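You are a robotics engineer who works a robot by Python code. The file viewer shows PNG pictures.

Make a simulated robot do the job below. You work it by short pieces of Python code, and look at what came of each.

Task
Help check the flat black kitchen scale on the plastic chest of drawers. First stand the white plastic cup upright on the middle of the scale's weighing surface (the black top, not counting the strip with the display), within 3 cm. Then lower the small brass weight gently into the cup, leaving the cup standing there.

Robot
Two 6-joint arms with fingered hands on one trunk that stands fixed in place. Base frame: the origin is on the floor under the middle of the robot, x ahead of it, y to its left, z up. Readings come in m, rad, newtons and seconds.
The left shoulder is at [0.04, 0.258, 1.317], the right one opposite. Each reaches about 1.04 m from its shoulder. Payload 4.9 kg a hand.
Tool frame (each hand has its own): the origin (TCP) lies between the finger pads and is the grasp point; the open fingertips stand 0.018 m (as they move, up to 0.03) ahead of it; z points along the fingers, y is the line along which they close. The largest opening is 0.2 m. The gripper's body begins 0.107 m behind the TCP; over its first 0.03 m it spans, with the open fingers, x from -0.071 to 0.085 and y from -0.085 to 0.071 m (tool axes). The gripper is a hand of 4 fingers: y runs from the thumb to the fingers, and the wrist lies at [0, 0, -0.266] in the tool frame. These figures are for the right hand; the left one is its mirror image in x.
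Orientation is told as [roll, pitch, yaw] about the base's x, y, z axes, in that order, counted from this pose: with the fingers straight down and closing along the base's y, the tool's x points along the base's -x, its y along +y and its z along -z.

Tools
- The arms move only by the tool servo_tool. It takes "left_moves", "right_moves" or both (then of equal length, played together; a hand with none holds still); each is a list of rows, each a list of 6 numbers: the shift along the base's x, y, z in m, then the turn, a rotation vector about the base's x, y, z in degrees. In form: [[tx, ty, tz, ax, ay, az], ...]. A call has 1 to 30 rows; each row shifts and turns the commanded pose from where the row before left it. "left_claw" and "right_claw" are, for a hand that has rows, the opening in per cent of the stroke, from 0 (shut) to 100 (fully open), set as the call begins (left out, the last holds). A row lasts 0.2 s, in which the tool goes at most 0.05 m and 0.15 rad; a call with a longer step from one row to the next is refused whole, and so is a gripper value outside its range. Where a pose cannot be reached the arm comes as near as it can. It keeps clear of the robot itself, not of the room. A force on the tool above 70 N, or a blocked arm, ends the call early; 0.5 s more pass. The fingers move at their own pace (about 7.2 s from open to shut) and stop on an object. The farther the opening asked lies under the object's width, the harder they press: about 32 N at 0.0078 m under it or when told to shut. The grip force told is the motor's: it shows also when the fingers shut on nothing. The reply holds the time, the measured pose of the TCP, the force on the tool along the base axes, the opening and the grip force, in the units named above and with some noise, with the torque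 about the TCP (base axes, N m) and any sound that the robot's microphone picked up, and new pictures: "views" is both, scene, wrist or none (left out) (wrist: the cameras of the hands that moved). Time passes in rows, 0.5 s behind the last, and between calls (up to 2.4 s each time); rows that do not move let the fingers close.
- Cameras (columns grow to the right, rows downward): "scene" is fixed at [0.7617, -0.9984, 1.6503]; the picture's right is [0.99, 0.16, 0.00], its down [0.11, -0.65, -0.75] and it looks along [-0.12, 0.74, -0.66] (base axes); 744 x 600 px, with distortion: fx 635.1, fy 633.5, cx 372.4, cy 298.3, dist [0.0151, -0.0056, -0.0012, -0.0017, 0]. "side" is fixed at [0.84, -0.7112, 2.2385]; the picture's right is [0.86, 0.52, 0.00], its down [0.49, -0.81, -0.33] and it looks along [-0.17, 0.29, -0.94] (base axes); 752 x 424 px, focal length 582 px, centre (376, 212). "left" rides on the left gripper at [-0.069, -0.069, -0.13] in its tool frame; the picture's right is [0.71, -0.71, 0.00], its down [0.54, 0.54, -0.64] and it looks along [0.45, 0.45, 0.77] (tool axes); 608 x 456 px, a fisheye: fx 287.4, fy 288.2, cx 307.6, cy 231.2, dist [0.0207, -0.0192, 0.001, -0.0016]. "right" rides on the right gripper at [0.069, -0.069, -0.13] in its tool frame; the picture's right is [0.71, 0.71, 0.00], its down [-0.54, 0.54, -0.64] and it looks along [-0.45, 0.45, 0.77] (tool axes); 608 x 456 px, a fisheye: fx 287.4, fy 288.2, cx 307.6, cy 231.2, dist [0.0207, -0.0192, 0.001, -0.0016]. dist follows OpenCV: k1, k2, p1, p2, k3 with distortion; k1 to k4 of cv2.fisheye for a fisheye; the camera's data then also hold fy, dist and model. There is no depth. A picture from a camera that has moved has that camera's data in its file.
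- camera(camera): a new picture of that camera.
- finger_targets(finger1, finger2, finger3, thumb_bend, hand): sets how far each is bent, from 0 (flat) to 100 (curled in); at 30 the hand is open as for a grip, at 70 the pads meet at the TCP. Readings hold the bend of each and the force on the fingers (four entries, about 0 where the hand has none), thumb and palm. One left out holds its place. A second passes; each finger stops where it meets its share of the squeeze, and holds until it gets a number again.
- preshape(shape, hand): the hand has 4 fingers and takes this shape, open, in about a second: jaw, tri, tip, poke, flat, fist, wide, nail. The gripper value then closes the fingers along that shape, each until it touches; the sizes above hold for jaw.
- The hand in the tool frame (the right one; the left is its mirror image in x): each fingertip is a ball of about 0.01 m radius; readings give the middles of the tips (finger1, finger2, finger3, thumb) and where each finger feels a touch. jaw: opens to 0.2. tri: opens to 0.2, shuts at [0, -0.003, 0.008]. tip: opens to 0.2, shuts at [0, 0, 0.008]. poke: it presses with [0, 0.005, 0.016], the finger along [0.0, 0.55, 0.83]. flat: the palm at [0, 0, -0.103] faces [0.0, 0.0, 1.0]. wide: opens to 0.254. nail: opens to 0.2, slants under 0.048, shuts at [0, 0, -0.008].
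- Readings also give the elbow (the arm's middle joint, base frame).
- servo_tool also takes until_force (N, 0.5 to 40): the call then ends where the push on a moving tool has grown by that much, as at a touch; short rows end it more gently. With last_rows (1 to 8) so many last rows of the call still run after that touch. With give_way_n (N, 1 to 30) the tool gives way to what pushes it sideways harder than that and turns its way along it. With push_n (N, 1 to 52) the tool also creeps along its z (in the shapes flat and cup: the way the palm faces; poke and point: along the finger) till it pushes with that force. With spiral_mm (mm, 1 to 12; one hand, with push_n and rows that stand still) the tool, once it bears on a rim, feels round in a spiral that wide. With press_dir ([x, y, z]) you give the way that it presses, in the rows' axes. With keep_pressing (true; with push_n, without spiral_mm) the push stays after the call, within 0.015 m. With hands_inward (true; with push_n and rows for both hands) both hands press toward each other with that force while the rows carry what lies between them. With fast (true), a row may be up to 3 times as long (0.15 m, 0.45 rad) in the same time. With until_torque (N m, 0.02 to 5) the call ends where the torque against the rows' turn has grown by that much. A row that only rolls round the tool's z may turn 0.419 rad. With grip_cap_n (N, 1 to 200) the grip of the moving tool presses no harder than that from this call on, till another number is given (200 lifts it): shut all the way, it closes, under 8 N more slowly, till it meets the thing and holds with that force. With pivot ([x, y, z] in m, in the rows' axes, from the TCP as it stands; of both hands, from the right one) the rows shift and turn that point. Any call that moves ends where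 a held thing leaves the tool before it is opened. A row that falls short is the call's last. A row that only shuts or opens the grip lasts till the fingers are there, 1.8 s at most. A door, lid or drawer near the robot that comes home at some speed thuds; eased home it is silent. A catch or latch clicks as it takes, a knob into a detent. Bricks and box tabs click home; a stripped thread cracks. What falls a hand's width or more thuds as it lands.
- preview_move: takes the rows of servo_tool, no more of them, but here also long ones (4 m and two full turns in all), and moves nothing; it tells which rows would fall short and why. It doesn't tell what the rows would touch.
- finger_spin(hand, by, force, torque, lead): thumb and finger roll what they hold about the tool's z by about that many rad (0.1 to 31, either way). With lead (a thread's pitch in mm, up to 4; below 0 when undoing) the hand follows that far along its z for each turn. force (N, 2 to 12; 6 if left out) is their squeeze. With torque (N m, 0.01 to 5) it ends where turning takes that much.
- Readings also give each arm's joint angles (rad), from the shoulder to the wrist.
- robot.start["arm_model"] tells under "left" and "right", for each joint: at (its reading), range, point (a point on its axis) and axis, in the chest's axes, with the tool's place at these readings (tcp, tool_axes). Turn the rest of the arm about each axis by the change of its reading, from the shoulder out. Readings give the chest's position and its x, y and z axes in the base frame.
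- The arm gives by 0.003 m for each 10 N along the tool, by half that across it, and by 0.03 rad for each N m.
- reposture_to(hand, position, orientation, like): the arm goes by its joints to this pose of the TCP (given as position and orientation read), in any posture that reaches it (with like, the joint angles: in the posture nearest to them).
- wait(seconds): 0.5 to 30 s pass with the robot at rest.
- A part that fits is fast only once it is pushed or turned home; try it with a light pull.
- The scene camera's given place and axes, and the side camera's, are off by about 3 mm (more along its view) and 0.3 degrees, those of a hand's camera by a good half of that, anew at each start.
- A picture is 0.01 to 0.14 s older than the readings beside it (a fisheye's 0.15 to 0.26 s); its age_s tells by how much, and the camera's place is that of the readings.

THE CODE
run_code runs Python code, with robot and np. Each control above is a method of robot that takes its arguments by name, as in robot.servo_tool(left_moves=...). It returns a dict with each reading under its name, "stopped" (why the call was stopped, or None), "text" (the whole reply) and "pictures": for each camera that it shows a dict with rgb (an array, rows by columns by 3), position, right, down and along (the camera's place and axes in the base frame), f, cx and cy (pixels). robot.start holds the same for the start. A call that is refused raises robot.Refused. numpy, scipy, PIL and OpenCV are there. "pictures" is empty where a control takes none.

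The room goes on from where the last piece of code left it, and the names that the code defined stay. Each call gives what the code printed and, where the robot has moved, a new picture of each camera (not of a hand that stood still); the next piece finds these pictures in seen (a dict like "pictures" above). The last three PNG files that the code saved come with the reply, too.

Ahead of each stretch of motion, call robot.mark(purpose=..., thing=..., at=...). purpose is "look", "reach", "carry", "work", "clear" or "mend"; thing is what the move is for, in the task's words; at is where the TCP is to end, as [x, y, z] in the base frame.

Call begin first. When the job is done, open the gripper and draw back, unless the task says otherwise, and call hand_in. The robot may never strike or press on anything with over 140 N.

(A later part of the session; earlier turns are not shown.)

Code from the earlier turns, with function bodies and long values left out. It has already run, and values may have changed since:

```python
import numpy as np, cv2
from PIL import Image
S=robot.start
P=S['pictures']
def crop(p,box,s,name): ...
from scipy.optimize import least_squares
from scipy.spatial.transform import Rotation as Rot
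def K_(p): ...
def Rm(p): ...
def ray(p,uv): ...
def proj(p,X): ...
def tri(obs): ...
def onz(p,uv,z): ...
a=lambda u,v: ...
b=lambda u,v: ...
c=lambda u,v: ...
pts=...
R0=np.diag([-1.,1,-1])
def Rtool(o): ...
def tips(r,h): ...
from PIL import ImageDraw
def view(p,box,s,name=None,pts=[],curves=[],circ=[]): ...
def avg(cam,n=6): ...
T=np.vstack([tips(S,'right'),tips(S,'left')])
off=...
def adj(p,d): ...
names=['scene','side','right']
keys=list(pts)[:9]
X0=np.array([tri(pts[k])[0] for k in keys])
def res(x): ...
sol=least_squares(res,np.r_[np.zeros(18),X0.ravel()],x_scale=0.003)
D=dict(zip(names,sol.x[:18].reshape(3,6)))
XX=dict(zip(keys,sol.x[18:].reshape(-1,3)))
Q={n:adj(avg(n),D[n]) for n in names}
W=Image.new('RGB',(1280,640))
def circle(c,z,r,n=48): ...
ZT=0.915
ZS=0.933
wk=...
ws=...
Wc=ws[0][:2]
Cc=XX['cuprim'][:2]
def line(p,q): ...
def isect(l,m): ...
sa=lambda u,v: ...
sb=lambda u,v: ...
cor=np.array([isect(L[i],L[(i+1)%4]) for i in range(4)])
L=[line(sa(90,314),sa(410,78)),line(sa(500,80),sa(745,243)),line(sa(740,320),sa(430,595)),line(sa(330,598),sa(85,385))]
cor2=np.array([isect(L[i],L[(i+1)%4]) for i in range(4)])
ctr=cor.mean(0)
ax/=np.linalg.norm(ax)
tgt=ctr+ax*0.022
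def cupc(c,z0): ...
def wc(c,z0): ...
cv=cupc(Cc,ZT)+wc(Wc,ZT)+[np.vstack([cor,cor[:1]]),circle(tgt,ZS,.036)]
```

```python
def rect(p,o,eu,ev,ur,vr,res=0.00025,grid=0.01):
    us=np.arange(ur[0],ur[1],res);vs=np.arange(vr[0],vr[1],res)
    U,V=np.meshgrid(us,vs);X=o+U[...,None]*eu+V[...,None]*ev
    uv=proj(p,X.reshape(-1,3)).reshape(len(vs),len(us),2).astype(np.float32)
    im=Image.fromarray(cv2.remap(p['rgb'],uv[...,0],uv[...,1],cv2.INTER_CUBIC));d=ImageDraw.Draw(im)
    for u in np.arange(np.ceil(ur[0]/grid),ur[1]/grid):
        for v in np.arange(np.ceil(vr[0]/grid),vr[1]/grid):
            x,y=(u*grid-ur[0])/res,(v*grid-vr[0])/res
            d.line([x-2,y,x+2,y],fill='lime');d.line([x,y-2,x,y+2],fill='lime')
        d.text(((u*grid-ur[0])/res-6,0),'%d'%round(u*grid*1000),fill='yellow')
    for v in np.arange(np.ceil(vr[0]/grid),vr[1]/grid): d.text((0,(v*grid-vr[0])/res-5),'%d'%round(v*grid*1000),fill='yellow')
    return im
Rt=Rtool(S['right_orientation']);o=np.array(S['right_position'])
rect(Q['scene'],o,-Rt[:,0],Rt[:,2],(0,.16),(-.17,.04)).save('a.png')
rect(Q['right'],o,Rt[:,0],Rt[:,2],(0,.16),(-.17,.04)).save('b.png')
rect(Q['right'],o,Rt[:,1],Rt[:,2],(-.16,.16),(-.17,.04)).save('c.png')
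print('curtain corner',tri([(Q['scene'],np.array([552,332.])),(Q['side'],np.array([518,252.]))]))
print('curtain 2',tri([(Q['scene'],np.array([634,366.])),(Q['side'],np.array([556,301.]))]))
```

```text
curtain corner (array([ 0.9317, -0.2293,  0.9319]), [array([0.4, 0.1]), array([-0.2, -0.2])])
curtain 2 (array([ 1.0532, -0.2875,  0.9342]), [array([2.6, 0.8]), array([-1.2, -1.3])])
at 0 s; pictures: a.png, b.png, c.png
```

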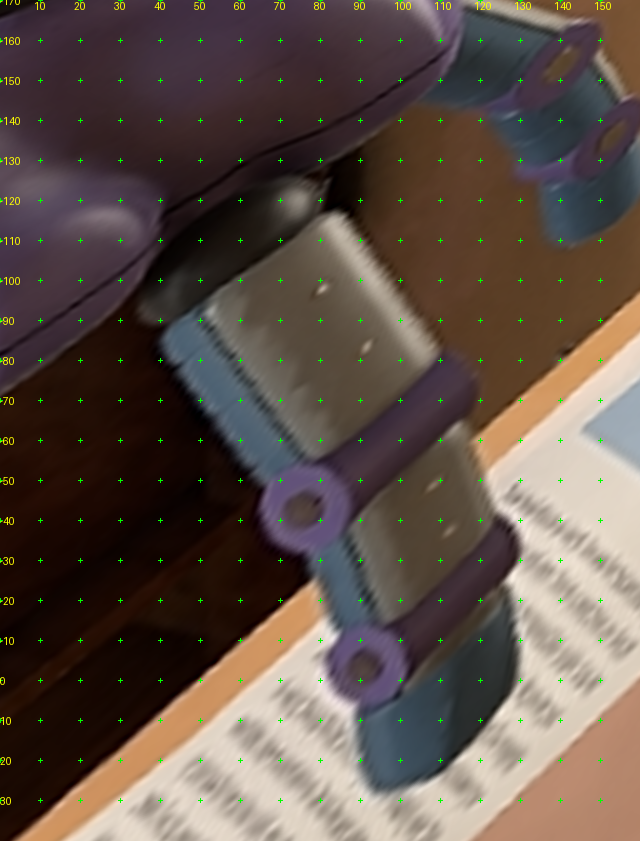

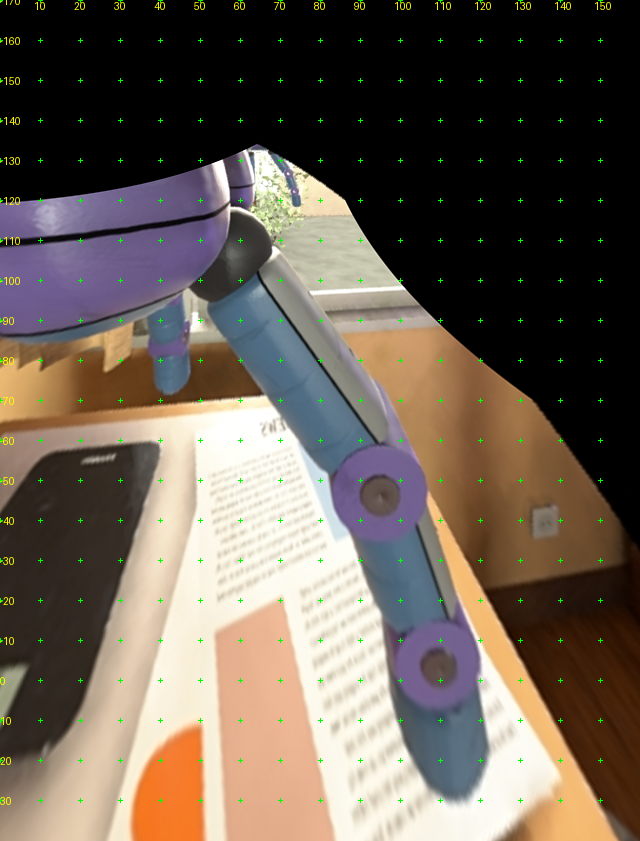

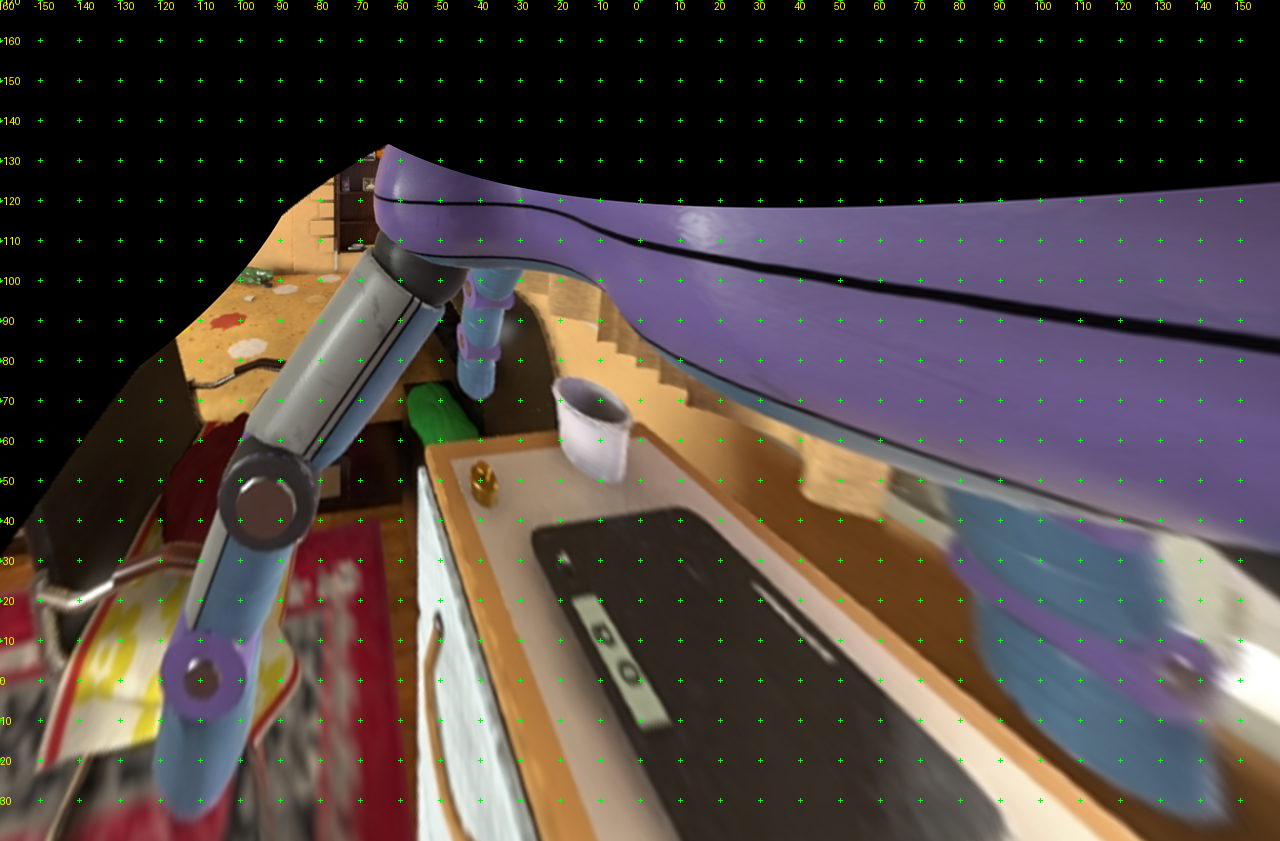

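```python
from scipy.spatial.transform import Slerp
AM=S['arm_model']['right']
def fk(q):
    R=np.eye(3);t=np.zeros(3)
    for i in range(7):
        axs=np.array(AM['axis'][i],float)
        if not axs.any(): continue
        Ri=Rot.from_rotvec(axs/np.linalg.norm(axs)*(q[i]-AM['at'][i])).as_matrix();pt=np.array(AM['point'][i])
        t=t+R@(pt-Ri@pt);R=R@Ri
    return R@np.array(AM['tcp'])+t+[0,0,1.317],R@np.array(AM['tool_axes']).T
def Rlean(yaw,tilt,dirn):
    d=np.radians(dirn);axis=np.array([np.sin(d),-np.cos(d),0])
    return Rot.from_rotvec(axis*np.radians(tilt)).as_matrix()@Rtool([0,0,np.radians(yaw)])
cmd={'p':np.array([0.4494,-0.5122,1.218]),'R':Rtool([0,0,-0.515])}
def bez(C,t):
    C=[np.array(c,float) for c in C]
    while len(C)>1: C=[(1-t)*u+t*v for u,v in zip(C[:-1],C[1:])]
    return C[0]
def plan(ctrl,R1,n,start=None,rspan=(0,1)):
    st=start or cmd
    C=[st['p']]+list(ctrl);ts=np.linspace(0,1,400);B=np.array([bez(C,t) for t in ts])
    s=np.r_[0,np.cumsum(np.linalg.norm(np.diff(B,axis=0),axis=1))]+ts*1e-9;s/=s[-1]
    u=(1-np.cos(np.linspace(0,np.pi,n+1)))/2
    Pn=np.array([bez(C,np.interp(x,s,ts)) for x in u])
    Rs=Slerp([0,1],Rot.from_matrix([st['R'],R1]))(np.clip((u-rspan[0])/(rspan[1]-rspan[0]),0,1))
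    return [list(map(float,np.r_[Pn[i+1]-Pn[i],np.degrees((Rs[i+1]*Rs[i].inv()).as_rotvec())])) for i in range(n)]
def show(r):
    for k in ['stopped','clock','right_position','right_orientation','right_ft_force','right_torque','right_gripper_width','right_gripper_force','right_bend','right_finger forces','right_fingertips','right_joint angles']: print(k,r.get(k))
def go(rows,**kw):
    r=robot.servo_tool(right_moves=rows,**kw)
    for w in rows:
        cmd['p']=cmd['p']+w[:3];cmd['R']=Rot.from_rotvec(np.radians(w[3:])).as_matrix()@cmd['R']
    print(r['text']);print('cmd',cmd['p']);return r
Rc=Rlean(-58,22,-13);print(Rc)
gc=np.r_[Cc,ZT+0.057];pg=gc-Rc[:,2]*0.012
pre=pg+np.array([-0.012,0.003,0.07])
print(pg,pre,np.linalg.norm(pg-Rc[:,2]*.266-[.04,-.258,1.317]))
rows1=plan([pre+[-0.08,0,0.12],pre],Rc,16)
rows2=plan([pg],Rc,6,start={'p':pre,'R':Rc})
print(np.linalg.norm(np.array(rows1)[:,:3],axis=1))
print(robot.preview_move(right_moves=rows1+rows2)['text'])
def ik(p,R,q0):
    idx=[0,1,3,4,5,6]
    def f(x):
        q=np.zeros(7);q[idx]=x;pp,RR=fk(q);return np.r_[pp-p,.3*Rot.from_matrix(RR@R.T).as_rotvec()]
    rg=np.array(AM['range'])[idx]
    s=least_squares(f,np.clip(np.array(q0)[idx],rg[:,0]+1e-6,rg[:,1]-1e-6),bounds=(rg[:,0],rg[:,1]));q=np.zeros(7);q[idx]=s.x;return q,np.linalg.norm(s.fun)
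def sim(rows,q,start=None,every=3):
    st=start or cmd;p=st['p'].copy();R=st['R'].copy()
    for i,w in enumerate(rows):
        p=p+w[:3];R=Rot.from_rotvec(np.radians(w[3:])).as_matrix()@R;q,e=ik(p,R,q)
        if i%every==0 or i==len(rows)-1: print(i,p,q,round(e,4))
    return q
q=sim(rows1+rows2,S['right_joint angles'])
```

```text
[[-0.4798  0.7979  0.365 ]
 [ 0.8365  0.5415 -0.0843]
 [-0.2649  0.2649 -0.9272]]
[ 0.8748 -0.4517  0.9831] [ 0.8628 -0.4487  1.0531] 0.7623178508108196
[0.0044 0.0131 0.0213 0.0287 0.0349 0.0399 0.0432 0.045  0.045  0.0432
 0.0398 0.0349 0.0287 0.0213 0.0131 0.0044]
right hand would fall short: row 7, 8, 9, 10, 11, 12, 13, 14, 19 (row 7: joint 2 at its end (1 is at the shoulder); short by 0.022 m and 0.035 rad; another posture of the arm reaches the last pose)
right fingertips at the last pose, as now bent (base frame): [[0.825, -0.361, 0.947], [0.965, -0.393, 1.004], [0.93, -0.543, 1.004], [0.79, -0.512, 0.946]]
0 [ 0.4537 -0.5114  1.2174] [ 0.0667  2.0704  0.      1.8665 -1.6359  1.8008  1.7873] 0.0
3 [ 0.515  -0.4999  1.208 ] [-0.1576  2.3241  0.      1.7584 -1.2787  1.4593  1.8822] 0.0
6 [ 0.6287 -0.4795  1.1838] [-0.4485  2.5656  0.      1.5478 -0.8754  1.1375  1.9576] 0.0093
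9 [ 0.7527 -0.4597  1.1398] [-0.6262  2.5656  0.      1.4394 -0.597   0.7866  2.0337] 0.0728
12 [ 0.8379 -0.4498  1.0829] [-0.7904  2.5656  0.      1.3588 -0.2769  0.532   1.9615] 0.1202
15 [ 0.8628 -0.4487  1.0531] [-0.8592  2.5656  0.      1.3295 -0.1144  0.4511  1.8817] 0.1351
18 [ 0.8688 -0.4502  1.0181] [-0.9228  2.5656  0.      1.3061  0.0057  0.4185  1.7816] 0.1406
21 [ 0.8748 -0.4517  0.9831] [-0.9872  2.5656  0.      1.2794  0.1432  0.3946  1.6606] 0.1473
at 0 s; pictures: scene, side
```

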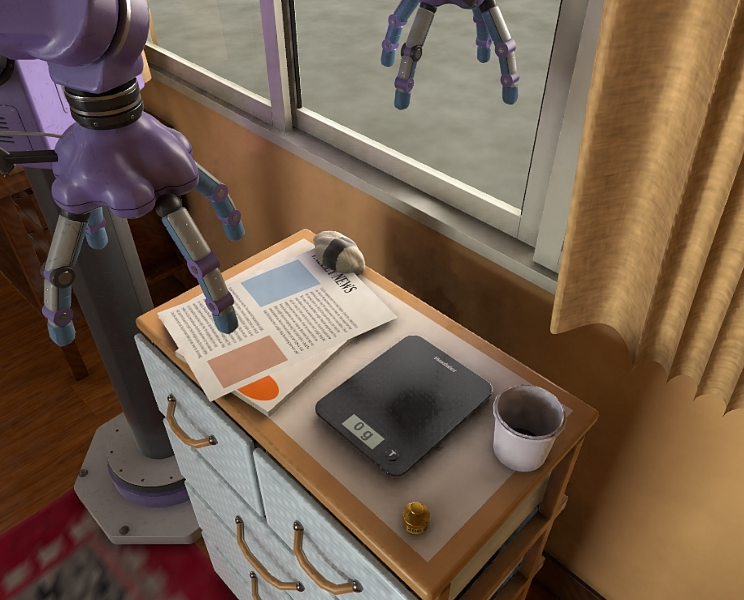

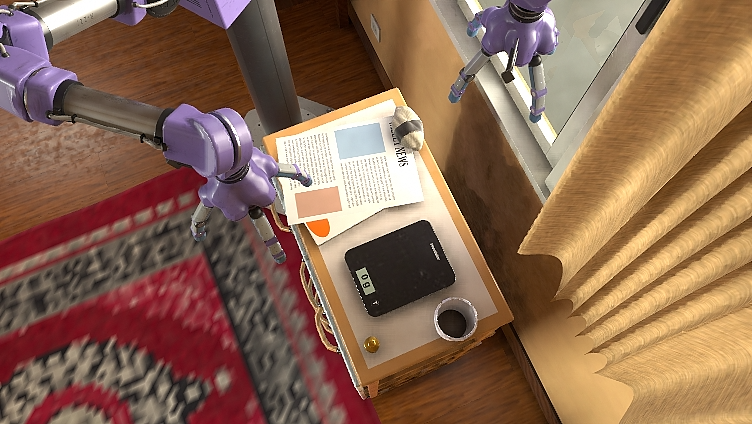

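```python
rng=np.random.default_rng(0);rg=np.array(AM['range'])
def allik(p,R,n=40):
    out=[]
    for i in range(n):
        q,e=ik(p,R,rng.uniform(rg[:,0],rg[:,1]))
        if e<1e-4 and not any(np.abs(q-o).max()<.02 for o in out): out.append(q)
    return out
def jpos(q):
    R=np.eye(3);t=np.zeros(3);o=[]
    for i in range(7):
        axs=np.array(AM['axis'][i],float);pt=np.array(AM['point'][i]);o.append(R@pt+t+[0,0,1.317])
        if not axs.any(): continue
        Ri=Rot.from_rotvec(axs/np.linalg.norm(axs)*(q[i]-AM['at'][i])).as_matrix()
        t=t+R@(pt-Ri@pt);R=R@Ri
    return np.array(o)
poses={'start':(cmd['p'],cmd['R']),'pre':(pre,Rc),'grasp':(pg,Rc),'place':(pg+np.r_[tgt[:2]-Cc,.018],Rc),'w':(np.r_[Wc,.955],Rlean(-58,6,-25)),'wup':(np.r_[Wc,1.06],Rlean(-58,6,-25)),'in':(np.r_[tgt[:2],.98],Rlean(-58,0,-25))}
for k,(p,R) in poses.items():
    print(k)
    for q in allik(p,R): print('  ',q,'elbow',jpos(q)[3])
```

```text
start
   [ 0.0864  2.0461  0.      1.8737 -1.6703  1.8359  1.7754] elbow [ 0.0579 -0.5899  1.4899]
   [ 0.0864  2.0462  0.      1.8737  2.6299 -1.8359 -0.2077] elbow [ 0.0579 -0.5899  1.4899]
pre
   [1.1676 0.2444 0.     0.7146 2.6563 1.8228 1.8146] elbow [ 0.3859 -0.3484  1.2051]
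   [ 1.1676  0.2444  0.      0.7145  0.6608 -1.8228 -0.1809] elbow [ 0.3859 -0.3484  1.2051]
grasp
   [1.1814 0.2348 0.     0.5121 2.7585 1.5718 1.9134] elbow [ 0.3882 -0.3449  1.2095]
   [ 1.1815  0.2347  0.      0.512   0.5453 -1.5717 -0.2998] elbow [ 0.3882 -0.3449  1.2096]
place
   [0.6362 0.2504 0.     1.5438 2.4837 2.2681 1.7202] elbow [ 0.2812 -0.3505  1.0457]
   [ 0.6362  0.2504  0.      1.5437  0.9819 -2.2681  0.2184] elbow [ 0.2812 -0.3505  1.0457]
w
   [1.1212 0.4454 0.     0.5417 2.6927 1.9451 1.5682] elbow [ 0.3575 -0.4188  1.2002]
   [ 1.1213  0.4453  0.      0.5416  0.8172 -1.9451 -0.3072] elbow [ 0.3575 -0.4188  1.2002]
wup
   [ 1.2273  0.4555  0.      0.6211  0.9372 -2.216  -0.1579] elbow [ 0.3666 -0.4222  1.235 ]
   [1.2273 0.4555 0.     0.6212 2.5054 2.2161 1.4103] elbow [ 0.3666 -0.4222  1.235 ]
in
   [ 0.9207  0.2115  0.      1.0388  1.1883 -2.583   0.376 ] elbow [ 0.3502 -0.3364  1.1222]
   [0.9206 0.2115 0.     1.0388 2.2296 2.583  1.4172] elbow [ 0.3502 -0.3364  1.1222]
at 0 s; pictures: none, as the robot has not moved
```

```python
q0=np.array(S['right_joint angles'])
for p,R in [([.80,-.46,1.15],Rlean(-58,22,-13)),([.72,-.52,1.2],Rlean(-50,22,-13)),([.62,-.62,1.2],Rlean(-45,15,-13))]:
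    p=np.array(p)
    for q in allik(p,R,25):
        print(p,q)
        for t in np.linspace(0,1,9):
            qq=q0+(q-q0)*t;pp,RR=fk(qq);J=jpos(qq)
            d=p-cmd['p'];s=np.clip((pp-cmd['p'])@d/(d@d),0,1)
            print('    ',pp,'z',RR[:,2],'wrist',J[5],'dev',round(np.linalg.norm(pp-cmd['p']-s*d),3))
for z in [1.0,1.04,1.07,1.1]:
    print(z,[allik(np.r_[tgt[:2],z],Rlean(-58,t,-13),15)[:1] for t in (0,5)])
```

```text
[ 0.8  -0.46  1.15] [ 1.0979  0.3132  0.      1.101   1.0025 -2.3085  0.1044]
     [ 0.4496 -0.512   1.218 ] z [ 0.0007 -0.0002 -1.    ] wrist [ 0.4494 -0.512   1.4837] dev 0.0
     [ 0.5746 -0.4698  1.2819] z [ 0.5002  0.3805 -0.7778] wrist [ 0.4417 -0.5709  1.4886] dev 0.09
     [ 0.6643 -0.4851  1.4201] z [ 0.8366  0.5071 -0.2075] wrist [ 0.442  -0.6198  1.4752] dev 0.239
     [ 0.6975 -0.5911  1.541 ] z [0.9082 0.2319 0.3483] wrist [ 0.4562 -0.6527  1.4485] dev 0.379
     [ 0.7033 -0.738   1.5519] z [ 0.8135 -0.2786  0.5104] wrist [ 0.4871 -0.6639  1.4162] dev 0.452
     [ 0.725  -0.8257  1.4423] z [ 0.7192 -0.6635  0.2061] wrist [ 0.5339 -0.6494  1.3875] dev 0.438
     [ 0.7691 -0.7865  1.2886] z [ 0.668  -0.6764 -0.3102] wrist [ 0.5916 -0.6067  1.371 ] dev 0.341
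     [ 0.8022 -0.6384  1.1798] z [ 0.567  -0.3874 -0.7269] wrist [ 0.6516 -0.5355  1.373 ] dev 0.179
     [ 0.8  -0.46  1.15] z [ 0.365  -0.0843 -0.9272] wrist [ 0.703  -0.4376  1.3963] dev 0.0
[ 0.8  -0.46  1.15] [1.0979 0.3133 0.     1.1011 2.4508 2.3086 1.5527]
     [ 0.4496 -0.512   1.218 ] z [ 0.0007 -0.0002 -1.    ] wrist [ 0.4494 -0.512   1.4837] dev 0.0
     [ 0.4396 -0.391   1.293 ] z [-0.0079  0.6769 -0.736 ] wrist [ 0.4417 -0.5709  1.4886] dev 0.143
     [ 0.4112 -0.357   1.4518] z [-0.116   0.9893 -0.088 ] wrist [ 0.442  -0.6198  1.4752] dev 0.283
     [ 0.3587 -0.4533  1.5946] z [-0.3672  0.7502  0.5498] wrist [ 0.4562 -0.6527  1.4485] dev 0.392
     [ 0.3243 -0.6388  1.6247] z [-0.613   0.0948  0.7844] wrist [ 0.4871 -0.6639  1.4162] dev 0.444
     [ 0.3648 -0.8081  1.5172] z [-0.6365 -0.5972  0.4881] wrist [ 0.5339 -0.6494  1.3875] dev 0.429
     [ 0.4976 -0.8528  1.3358] z [-0.3538 -0.9259 -0.1325] wrist [ 0.5916 -0.6067  1.371 ] dev 0.364
     [ 0.673  -0.7238  1.1868] z [ 0.0807 -0.7089 -0.7007] wrist [ 0.6516 -0.5355  1.3729] dev 0.242
     [ 0.8  -0.46  1.15] z [ 0.365  -0.0843 -0.9272] wrist [ 0.703  -0.4376  1.3963] dev 0.0
[ 0.72 -0.52  1.2 ] [1.0243 0.5073 0.     1.3482 2.351  2.6926 1.1256]
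     [ 0.4496 -0.512   1.218 ] z [ 0.0007 -0.0002 -1.    ] wrist [ 0.4494 -0.512   1.4837] dev 0.0
     [ 0.4214 -0.3831  1.2887] z [-0.0726  0.6547 -0.7524] wrist [ 0.4407 -0.5571  1.4886] dev 0.15
     [ 0.3777 -0.3384  1.4436] z [-0.2297  0.9626 -0.1437] wrist [ 0.4387 -0.5942  1.4818] dev 0.294
     [ 0.3161 -0.4235  1.5892] z [-0.4914  0.7392  0.4605] wrist [ 0.4466 -0.6199  1.4668] dev 0.404
     [ 0.2761 -0.6029  1.632 ] z [-0.7154  0.1069  0.6905] wrist [ 0.4662 -0.6313  1.4486] dev 0.458
     [ 0.3096 -0.7778  1.5438] z [-0.7058 -0.5716  0.4186] wrist [ 0.4971 -0.626   1.4325] dev 0.443
     [ 0.4322 -0.8423  1.3794] z [-0.3939 -0.9036 -0.1685] wrist [ 0.5369 -0.6022  1.4241] dev 0.368
     [ 0.5978 -0.7451  1.2386] z [ 0.0634 -0.6992 -0.7121] wrist [ 0.5809 -0.5593  1.4278] dev 0.231
     [ 0.72 -0.52  1.2 ] z [ 0.365  -0.0843 -0.9272] wrist [ 0.623  -0.4976  1.4463] dev 0.0
[ 0.72 -0.52  1.2 ] [ 1.0243  0.5073  0.      1.3482  1.4945 -2.6926  0.2691]
     [ 0.4496 -0.512   1.218 ] z [ 0.0007 -0.0002 -1.    ] wrist [ 0.4494 -0.512   1.4837] dev 0.0
     [ 0.5735 -0.4487  1.2855] z [ 0.4996  0.4077 -0.7643] wrist [ 0.4407 -0.5571  1.4886] dev 0.101
     [ 0.6591 -0.4521  1.4386] z [ 0.8294  0.5346 -0.1625] wrist [ 0.4387 -0.5942  1.4818] dev 0.243
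     [ 0.6849 -0.5628  1.5697] z [0.8967 0.2148 0.3871] wrist [ 0.4466 -0.6199  1.4668] dev 0.369
     [ 0.6831 -0.7176  1.5755] z [ 0.8164 -0.3247  0.4776] wrist [ 0.4662 -0.6313  1.4486] dev 0.422
     [ 0.6941 -0.8025  1.4577] z [ 0.7413 -0.6644  0.0948] wrist [ 0.4971 -0.626   1.4325] dev 0.382
     [ 0.7165 -0.7613  1.3101] z [ 0.676  -0.5989 -0.4293] wrist [ 0.5369 -0.6022  1.4241] dev 0.265
     [ 0.7239 -0.6395  1.2188] z [ 0.5383 -0.3018 -0.7869] wrist [ 0.5809 -0.5593  1.4278] dev 0.121
     [ 0.72 -0.52  1.2 ] z [ 0.365  -0.0843 -0.9272] wrist [ 0.623  -0.4976  1.4463] dev 0.0
[ 0.62 -0.62  1.2 ] [-0.4001  2.3295  0.      1.3888  2.6842 -1.2204 -0.575 ]
     [ 0.4496 -0.512   1.218 ] z [ 0.0007 -0.0002 -1.    ] wrist [ 0.4494 -0.512   1.4837] dev 0.0
     [ 0.5107 -0.4276  1.2378] z [ 0.1801  0.3774 -0.9084] wrist [ 0.4628 -0.5279  1.4792] dev 0.106
     [ 0.5926 -0.38    1.3005] z [ 0.4395  0.6129 -0.6566] wrist [ 0.4758 -0.5429  1.475 ] dev 0.207
     [ 0.681  -0.4011  1.3747] z [ 0.7246  0.5859 -0.363 ] wrist [ 0.4885 -0.5568  1.4712] dev 0.275
     [ 0.7486 -0.4872  1.4172] z [ 0.9317  0.3095 -0.1903] wrist [ 0.5011 -0.5694  1.4678] dev 0.285
     [ 0.7712 -0.5966  1.4012] z [ 0.9691 -0.0603 -0.2391] wrist [ 0.5137 -0.5806  1.4647] dev 0.253
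     [ 0.7439 -0.6735  1.3339] z [ 0.8184 -0.3133 -0.4818] wrist [ 0.5264 -0.5902  1.4619] dev 0.19
     [ 0.6844 -0.6807  1.2523] z [ 0.5451 -0.3102 -0.7789] wrist [ 0.5395 -0.5983  1.4592] dev 0.103
     [ 0.62 -0.62  1.2 ] z [ 0.2522 -0.0582 -0.9659] wrist [ 0.553  -0.6045  1.4566] dev 0.0
[ 0.62 -0.62  1.2 ] [-0.4001  2.3295  0.      1.3888 -1.1303  1.2204  1.8937]
     [ 0.4496 -0.512   1.218 ] z [ 0.0007 -0.0002 -1.    ] wrist [ 0.4494 -0.512   1.4837] dev 0.0
     [ 0.4671 -0.5249  1.2135] z [ 0.0161  0.0113 -0.9998] wrist [ 0.4628 -0.5279  1.4792] dev 0.003
     [ 0.4857 -0.5382  1.2095] z [ 0.0372  0.0176 -0.9992] wrist [ 0.4758 -0.5429  1.475 ] dev 0.005
     [ 0.5054 -0.5519  1.2061] z [ 0.0634  0.0183 -0.9978] wrist [ 0.4885 -0.5568  1.4712] dev 0.007
     [ 0.5261 -0.5658  1.2033] z [ 0.0941  0.0134 -0.9955] wrist [ 0.5011 -0.5694  1.4678] dev 0.008
     [ 0.5479 -0.5798  1.2012] z [ 0.1289  0.0028 -0.9916] wrist [ 0.5137 -0.5806  1.4647] dev 0.008
     [ 0.5709 -0.5937  1.1999] z [ 0.1672 -0.013  -0.9858] wrist [ 0.5264 -0.5902  1.4619] dev 0.006
     [ 0.5949 -0.6072  1.1995] z [ 0.2085 -0.0336 -0.9775] wrist [ 0.5395 -0.5983  1.4592] dev 0.004
     [ 0.62 -0.62  1.2 ] z [ 0.2522 -0.0582 -0.9659] wrist [ 0.553  -0.6045  1.4566] dev 0.0
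1.0 [[array([ 0.9438,  0.2128,  0.    ,  1.0494,  1.2565, -2.6662,  0.4453])], [array([ 0.8703,  0.2206,  0.    ,  1.1802,  1.2054, -2.5921,  0.3994])]]
1.04 [[], [array([ 0.9249,  0.2221,  0.    ,  1.1904,  1.3526, -2.7675,  0.5483])]]
1.07 [[], []]
1.1 [[], []]
at 0 s; pictures: none, as the robot has not moved
```

```python
def eul(R): return [float(x) for x in Rot.from_matrix(R@R0.T).as_euler('xyz')]
p1=np.array([0.825,-0.455,1.15])
q1,e=ik(p1,Rc,[1.1,.31,0,1.1,1.0,-2.3,.1]);print(q1,e)
robot.mark(purpose='reach',thing='white plastic cup',at=[float(x) for x in pg])
try:
    r=robot.reposture_to(hand='right',position=[float(x) for x in p1],orientation=eul(Rc),like=[float(x) for x in q1])
    cmd={'p':p1.copy(),'R':Rc.copy()};print(r['text'])
except robot.Refused as ex: print('refused',ex)
```

```text
[ 1.1729  0.2814  0.      0.9597  0.8874 -2.1937  0.0184] 3.0628556942764234e-14
clock: 9.0
left_position: [0.7194, -0.0422, 1.2677]
left_orientation: [0.002, -0.004, -0.515]
left_ft_force: [-0.4, -0.3, -0.3]
left_torque: [-0.02, -0.02, -0.05]
left_gripper_width: 0.1997
left_gripper_force: 0.1
left_shape: jaw
left_bend: [30.0, 30.0, 30.0, 30.0]
left_finger forces: [0.0, 0.0, 0.1, 0.1, 0.0, 0.0]
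left_fingertips: [[-0.1104, -0.0001, 0.0079], [0.0006, 0.1099, 0.0076], [0.1107, 0.0001, 0.0089], [-0.0003, -0.1098, 0.0079]]
left_joint angles: [1.765, -0.401, 0.0, 0.206, 1.101, -2.548, 2.501]
left_elbow: [0.3724, 0.1105, 1.4173]
right_position: [0.8253, -0.4551, 1.1503]
right_orientation: [0.284, -0.266, -1.055]
right_ft_force: [0.3, 0.7, 0.1]
right_torque: [0.01, -0.01, -0.02]
right_gripper_width: 0.1999
right_gripper_force: 0.1
right_shape: jaw
right_bend: [30.0, 30.0, 30.0, 30.0]
right_finger forces: [0.0, 0.0, 0.1, 0.1, 0.0, 0.0]
right_fingertips: [[0.1081, 0.0, 0.0084], [-0.0002, 0.1095, 0.0077], [-0.1095, -0.0004, 0.0082], [-0.0002, -0.1096, 0.0093]]
right_joint angles: [1.171, 0.283, 0.0, 0.963, 0.892, -2.192, 0.024]
right_elbow: [0.3808, -0.3638, 1.208]
chest position: [-0.0001, 0.0001, 1.3169]
chest axes: [[1.0, 0.0, 0.0], [0.0, 1.0, 0.0], [0.0, 0.0, 1.0]]
at 9 s; pictures: scene, right, side
```

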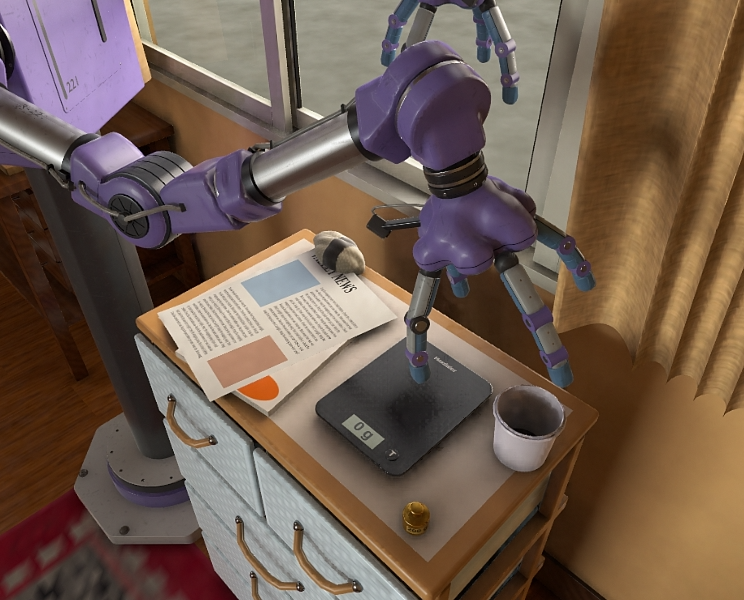

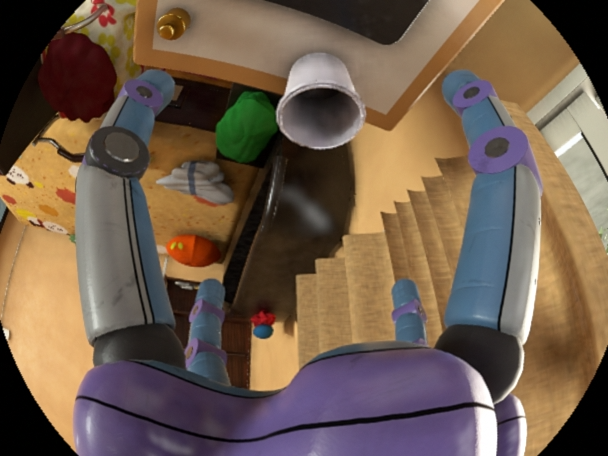

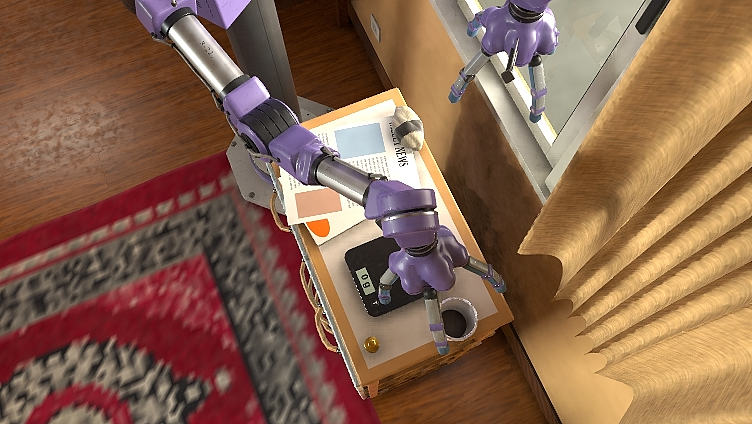

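```python
def snap(n=4): return {k:adj(avg(k,n),D[k]) for k in names}
Q1=snap();r1=r
def wc(c,z0): return [circle(c,z0,.0165),circle(c,z0+.022,.0165),circle(c,z0+.035,.0078)]
view(Q1['right'],(260,40,380,160),8,'a.png',curves=cupc(Cc,ZT))
W=Image.new('RGB',(1400,700))
W.paste(view(Q1['right'],(148,0,198,50),14),(0,0));W.paste(view(Q1['right'],(148,0,198,50),14,curves=wc(Wc,ZT)),(700,0));W.save('b.png')
view(Q1['scene'],(390,220,620,400),5,'c.png',circ=[(X,.01) for X in tips(r,'right')])
rows=plan([pg+[-.005,0,.10],pg],Rc,15)
print(robot.preview_move(right_moves=rows)['text'])
```

```text
every row is in reach
right fingertips at the last pose, as now bent (base frame): [[0.825, -0.361, 0.947], [0.965, -0.393, 1.005], [0.93, -0.545, 1.005], [0.79, -0.512, 0.947]]
at 9 s; pictures: scene, side, a.png, b.png, c.png
```

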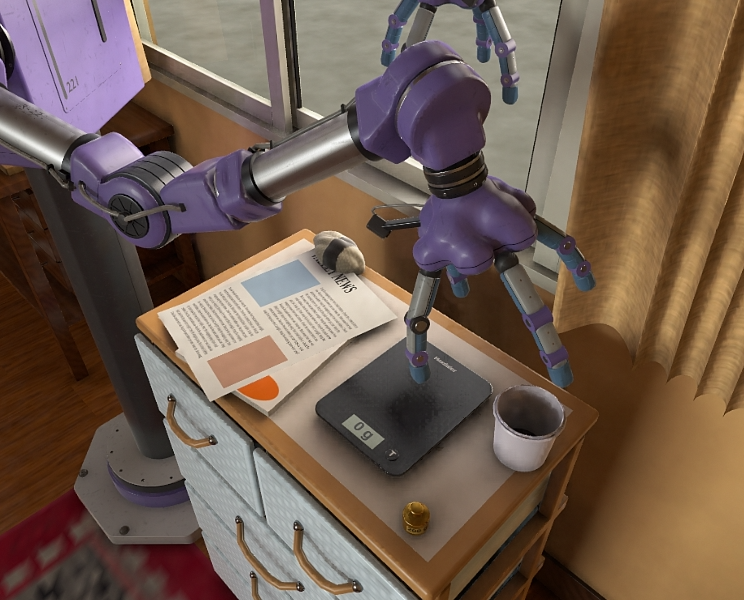

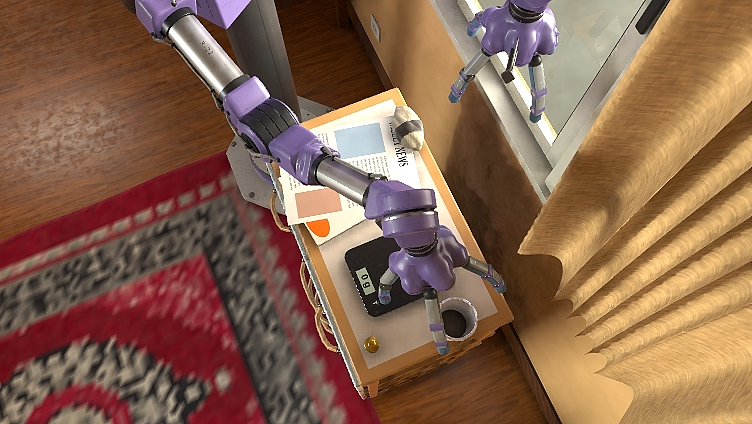

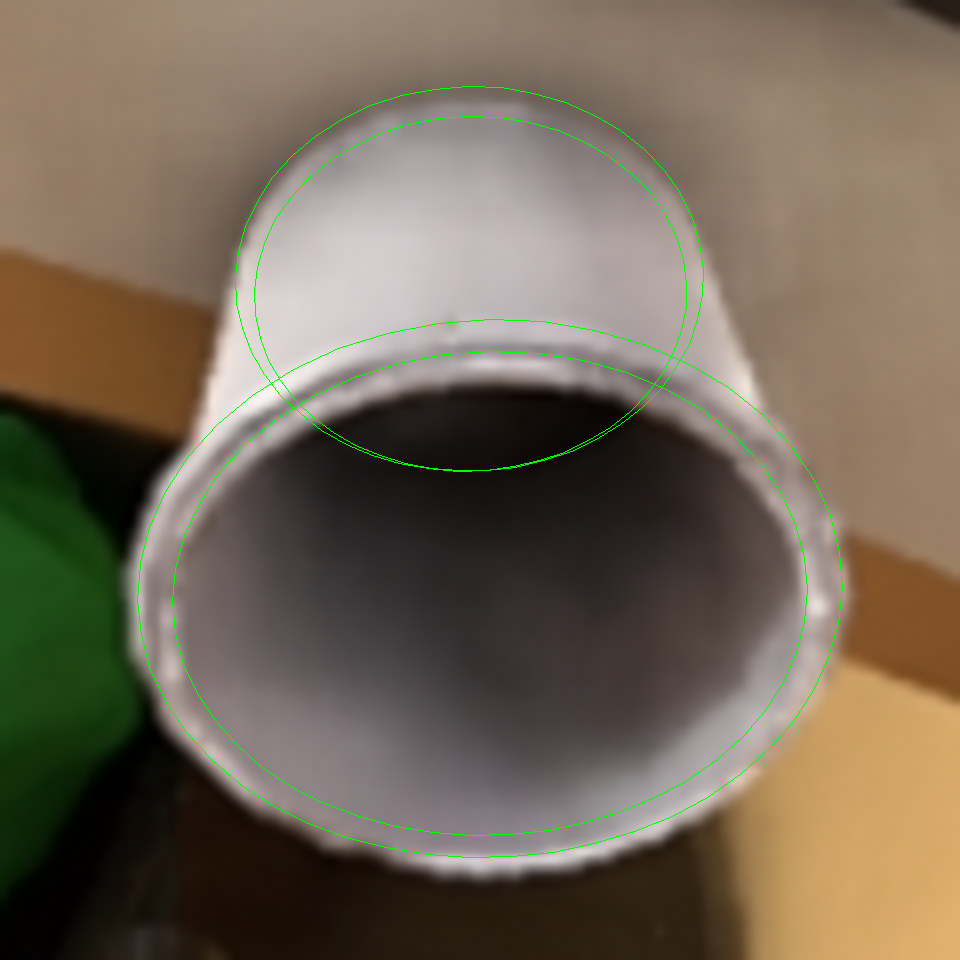

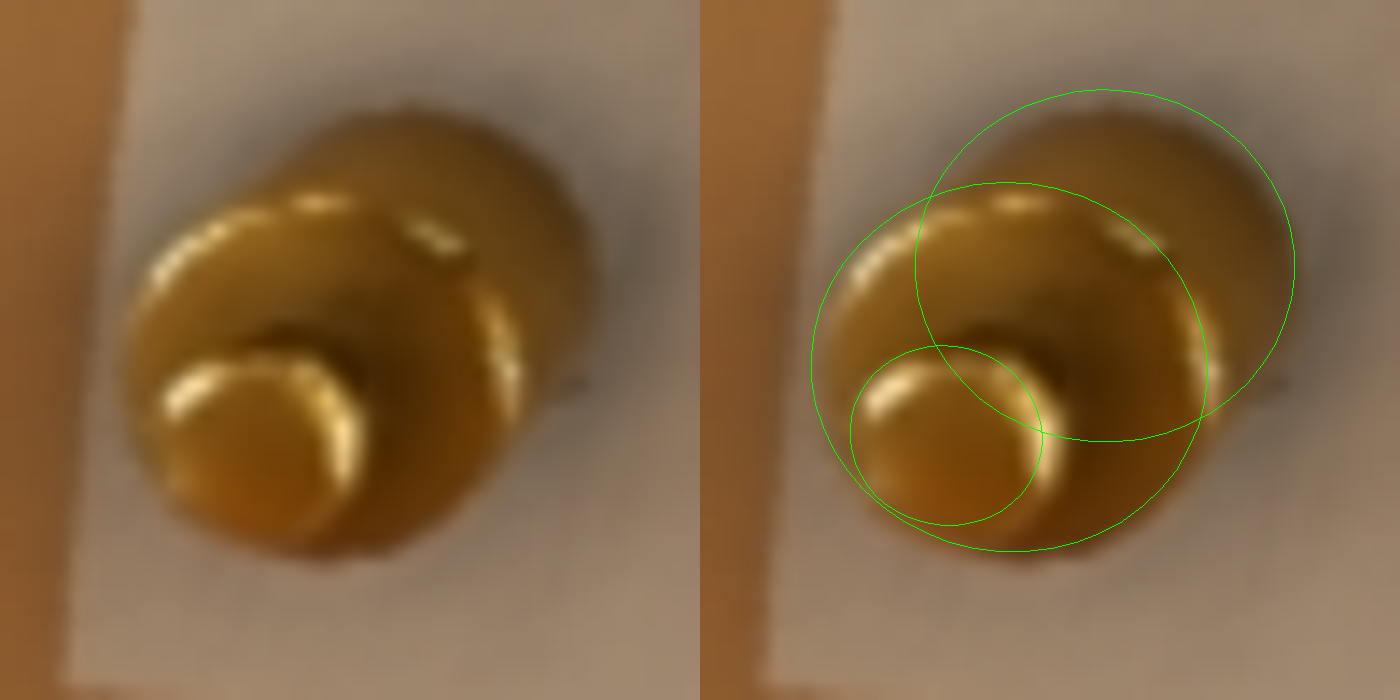

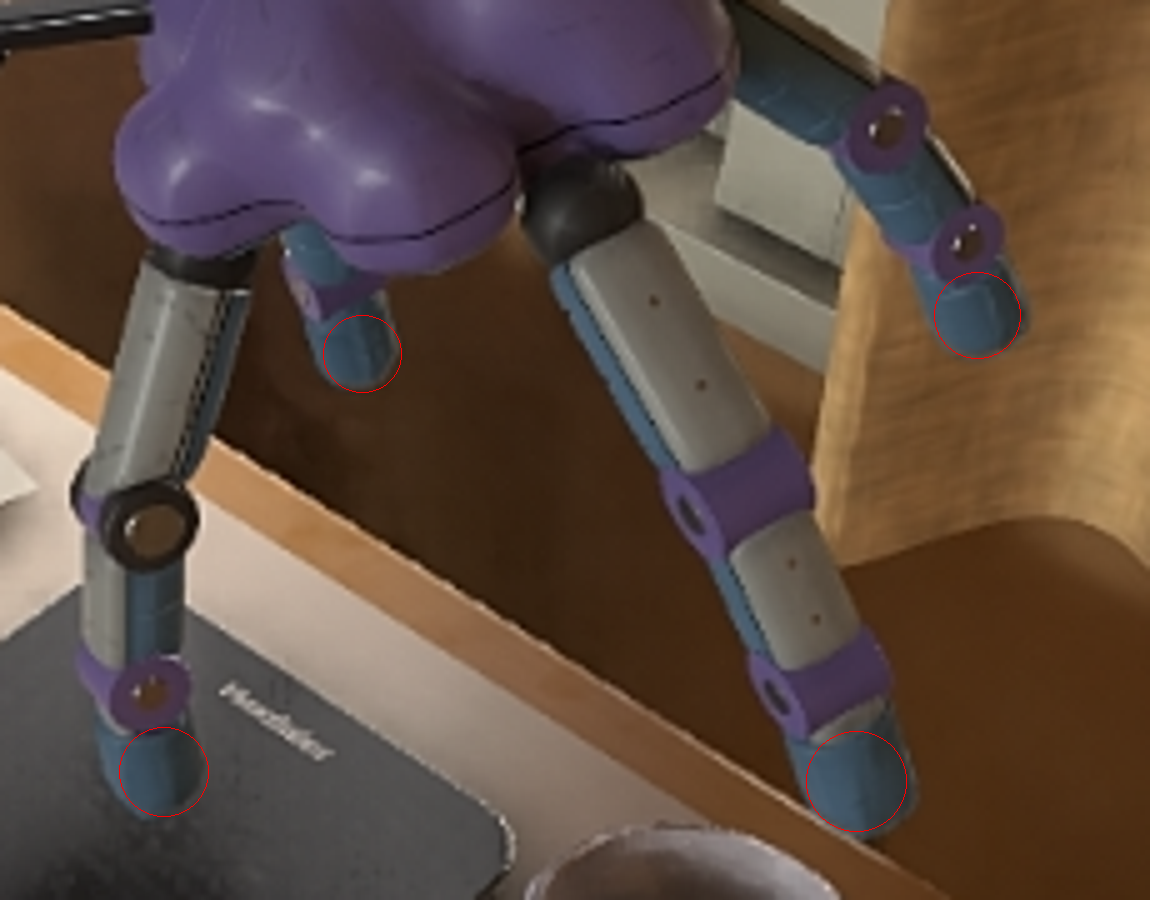

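```python
Cc=Cc+[.001,0]
er=np.array([np.cos(np.radians(-13)),np.sin(np.radians(-13)),0])
pg=np.r_[Cc,ZT+0.059]-Rc[:,2]*0.012+er*0.005
rows=plan([pg+[-.005,0,.10],pg],Rc,15)
t=robot.preview_move(right_moves=rows)['text'];print(pg,t)
if t.startswith('every'):
    robot.mark(purpose='reach',thing='white plastic cup',at=[float(x) for x in pg])
    r=go(rows,right_claw=62)
```

```text
[ 0.8806 -0.4528  0.9851] every row is in reach
right fingertips at the last pose, as now bent (base frame): [[0.831, -0.362, 0.949], [0.971, -0.394, 1.007], [0.936, -0.545, 1.007], [0.796, -0.513, 0.949]]
clock: 12.4
left_position: [0.7194, -0.0422, 1.2677]
left_orientation: [0.002, -0.004, -0.515]
left_ft_force: [-0.4, 0.0, -0.1]
left_torque: [0.02, 0.0, -0.03]
left_gripper_width: 0.1997
left_gripper_force: 0.0
left_shape: jaw
left_bend: [30.0, 30.0, 30.0, 30.0]
left_finger forces: [0.0, 0.0, 0.0, 0.0, 0.0, 0.0]
left_fingertips: [[-0.1104, -0.0001, 0.0079], [0.0006, 0.1099, 0.0076], [0.1107, 0.0001, 0.0089], [-0.0003, -0.1098, 0.0079]]
left_joint angles: [1.765, -0.401, 0.0, 0.206, 1.101, -2.548, 2.501]
left_elbow: [0.3724, 0.1105, 1.4173]
right_position: [0.8801, -0.4529, 0.986]
right_orientation: [0.279, -0.268, -1.051]
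right_ft_force: [-0.2, 0.3, -0.1]
right_torque: [0.0, -0.04, 0.02]
right_gripper_width: 0.1238
right_gripper_force: 0.1
right_shape: jaw
right_bend: [45.0, 45.0, 45.0, 45.0]
right_finger forces: [0.0, 0.1, 0.0, 0.0, 0.0, 0.0]
right_fingertips: [[0.0714, 0.0, 0.0082], [-0.0004, 0.071, 0.0082], [-0.0709, 0.0002, 0.008], [-0.0003, -0.0722, 0.0077]]
right_joint angles: [1.229, 0.234, 0.0, 0.429, 0.518, -1.524, -0.326]
right_elbow: [0.3941, -0.3433, 1.2261]
right joints allow a turn about the tool's z of: [3.316, -2.618]
chest position: [-0.0001, 0.0001, 1.3169]
chest axes: [[1.0, 0.0, 0.0], [0.0, 1.0, 0.0], [0.0, 0.0, 1.0]]
cmd [ 0.8806 -0.4528  0.9851]
at 12 s; pictures: scene, right, side
```

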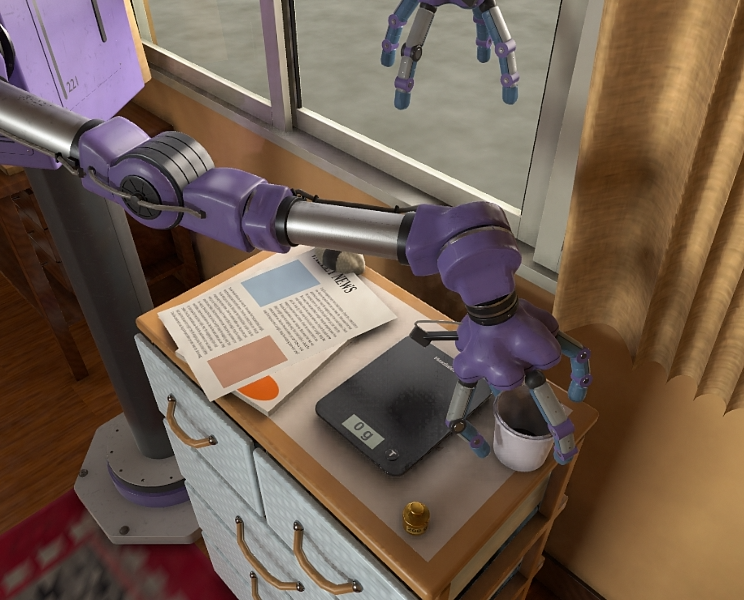

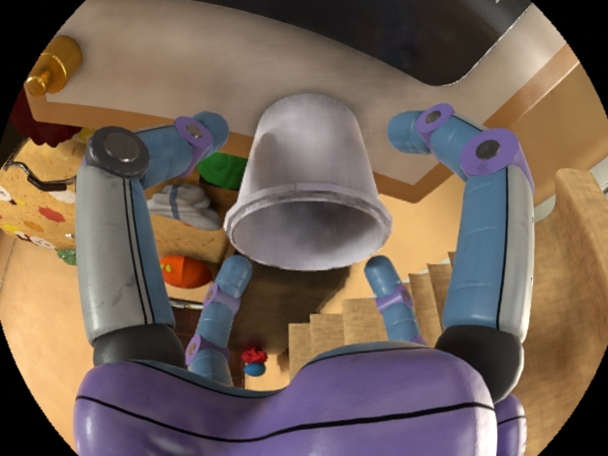

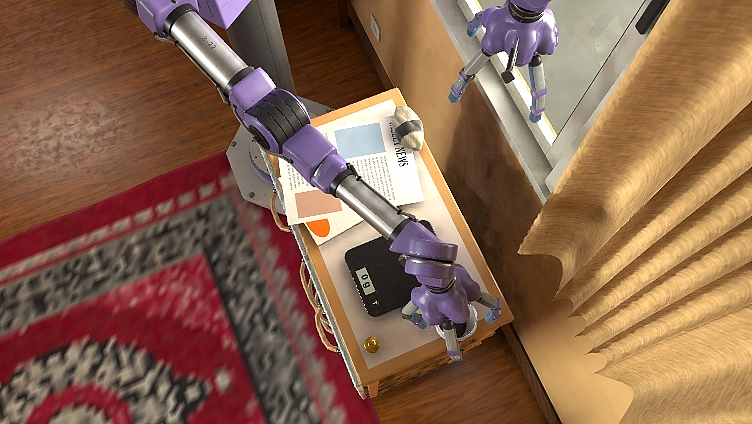

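```python
Q2=snap();r2=r
Rt=Rtool(r['right_orientation']);o=np.array(r['right_position'])
W=Image.new('RGB',(1280,840))
W.paste(rect(Q2['right'],o-Rt[:,1]*.012,Rt[:,0],Rt[:,2],(0,.16),(-.17,.04)),(0,0))
W.paste(rect(Q2['right'],o,Rt[:,0],Rt[:,2],(0,.16),(-.17,.04)),(640,0));W.save('a.png')
def cupc(c,z0): return [circle(c,z0+.082,.046),circle(c,z0+.084,.0405),circle(c,z0,.036)]
view(Q2['right'],(170,80,450,320),4,'b.png',curves=cupc(Cc,ZT),pts=list(tips(r,'right')))
view(Q2['right'],(15,28,95,108),11,'c.png',curves=wc(Wc,ZT))
for X in tips(r,'right'): print(X,'h',X[2]-ZT,'rad',np.linalg.norm(X[:2]-Cc))
```

```text
[ 0.8489 -0.3938  0.9595] h 0.04449152409475221 rad 0.06666495849753996
[ 0.94   -0.4155  0.9974] h 0.08235941706530747 rad 0.07042034545512435
[ 0.9171 -0.5128  0.9974] h 0.08241155814267742 rad 0.07055953546094391
[ 0.8254 -0.4928  0.9598] h 0.04476774448453669 rad 0.06785924224763339
at 12 s; pictures: a.png, b.png, c.png
```

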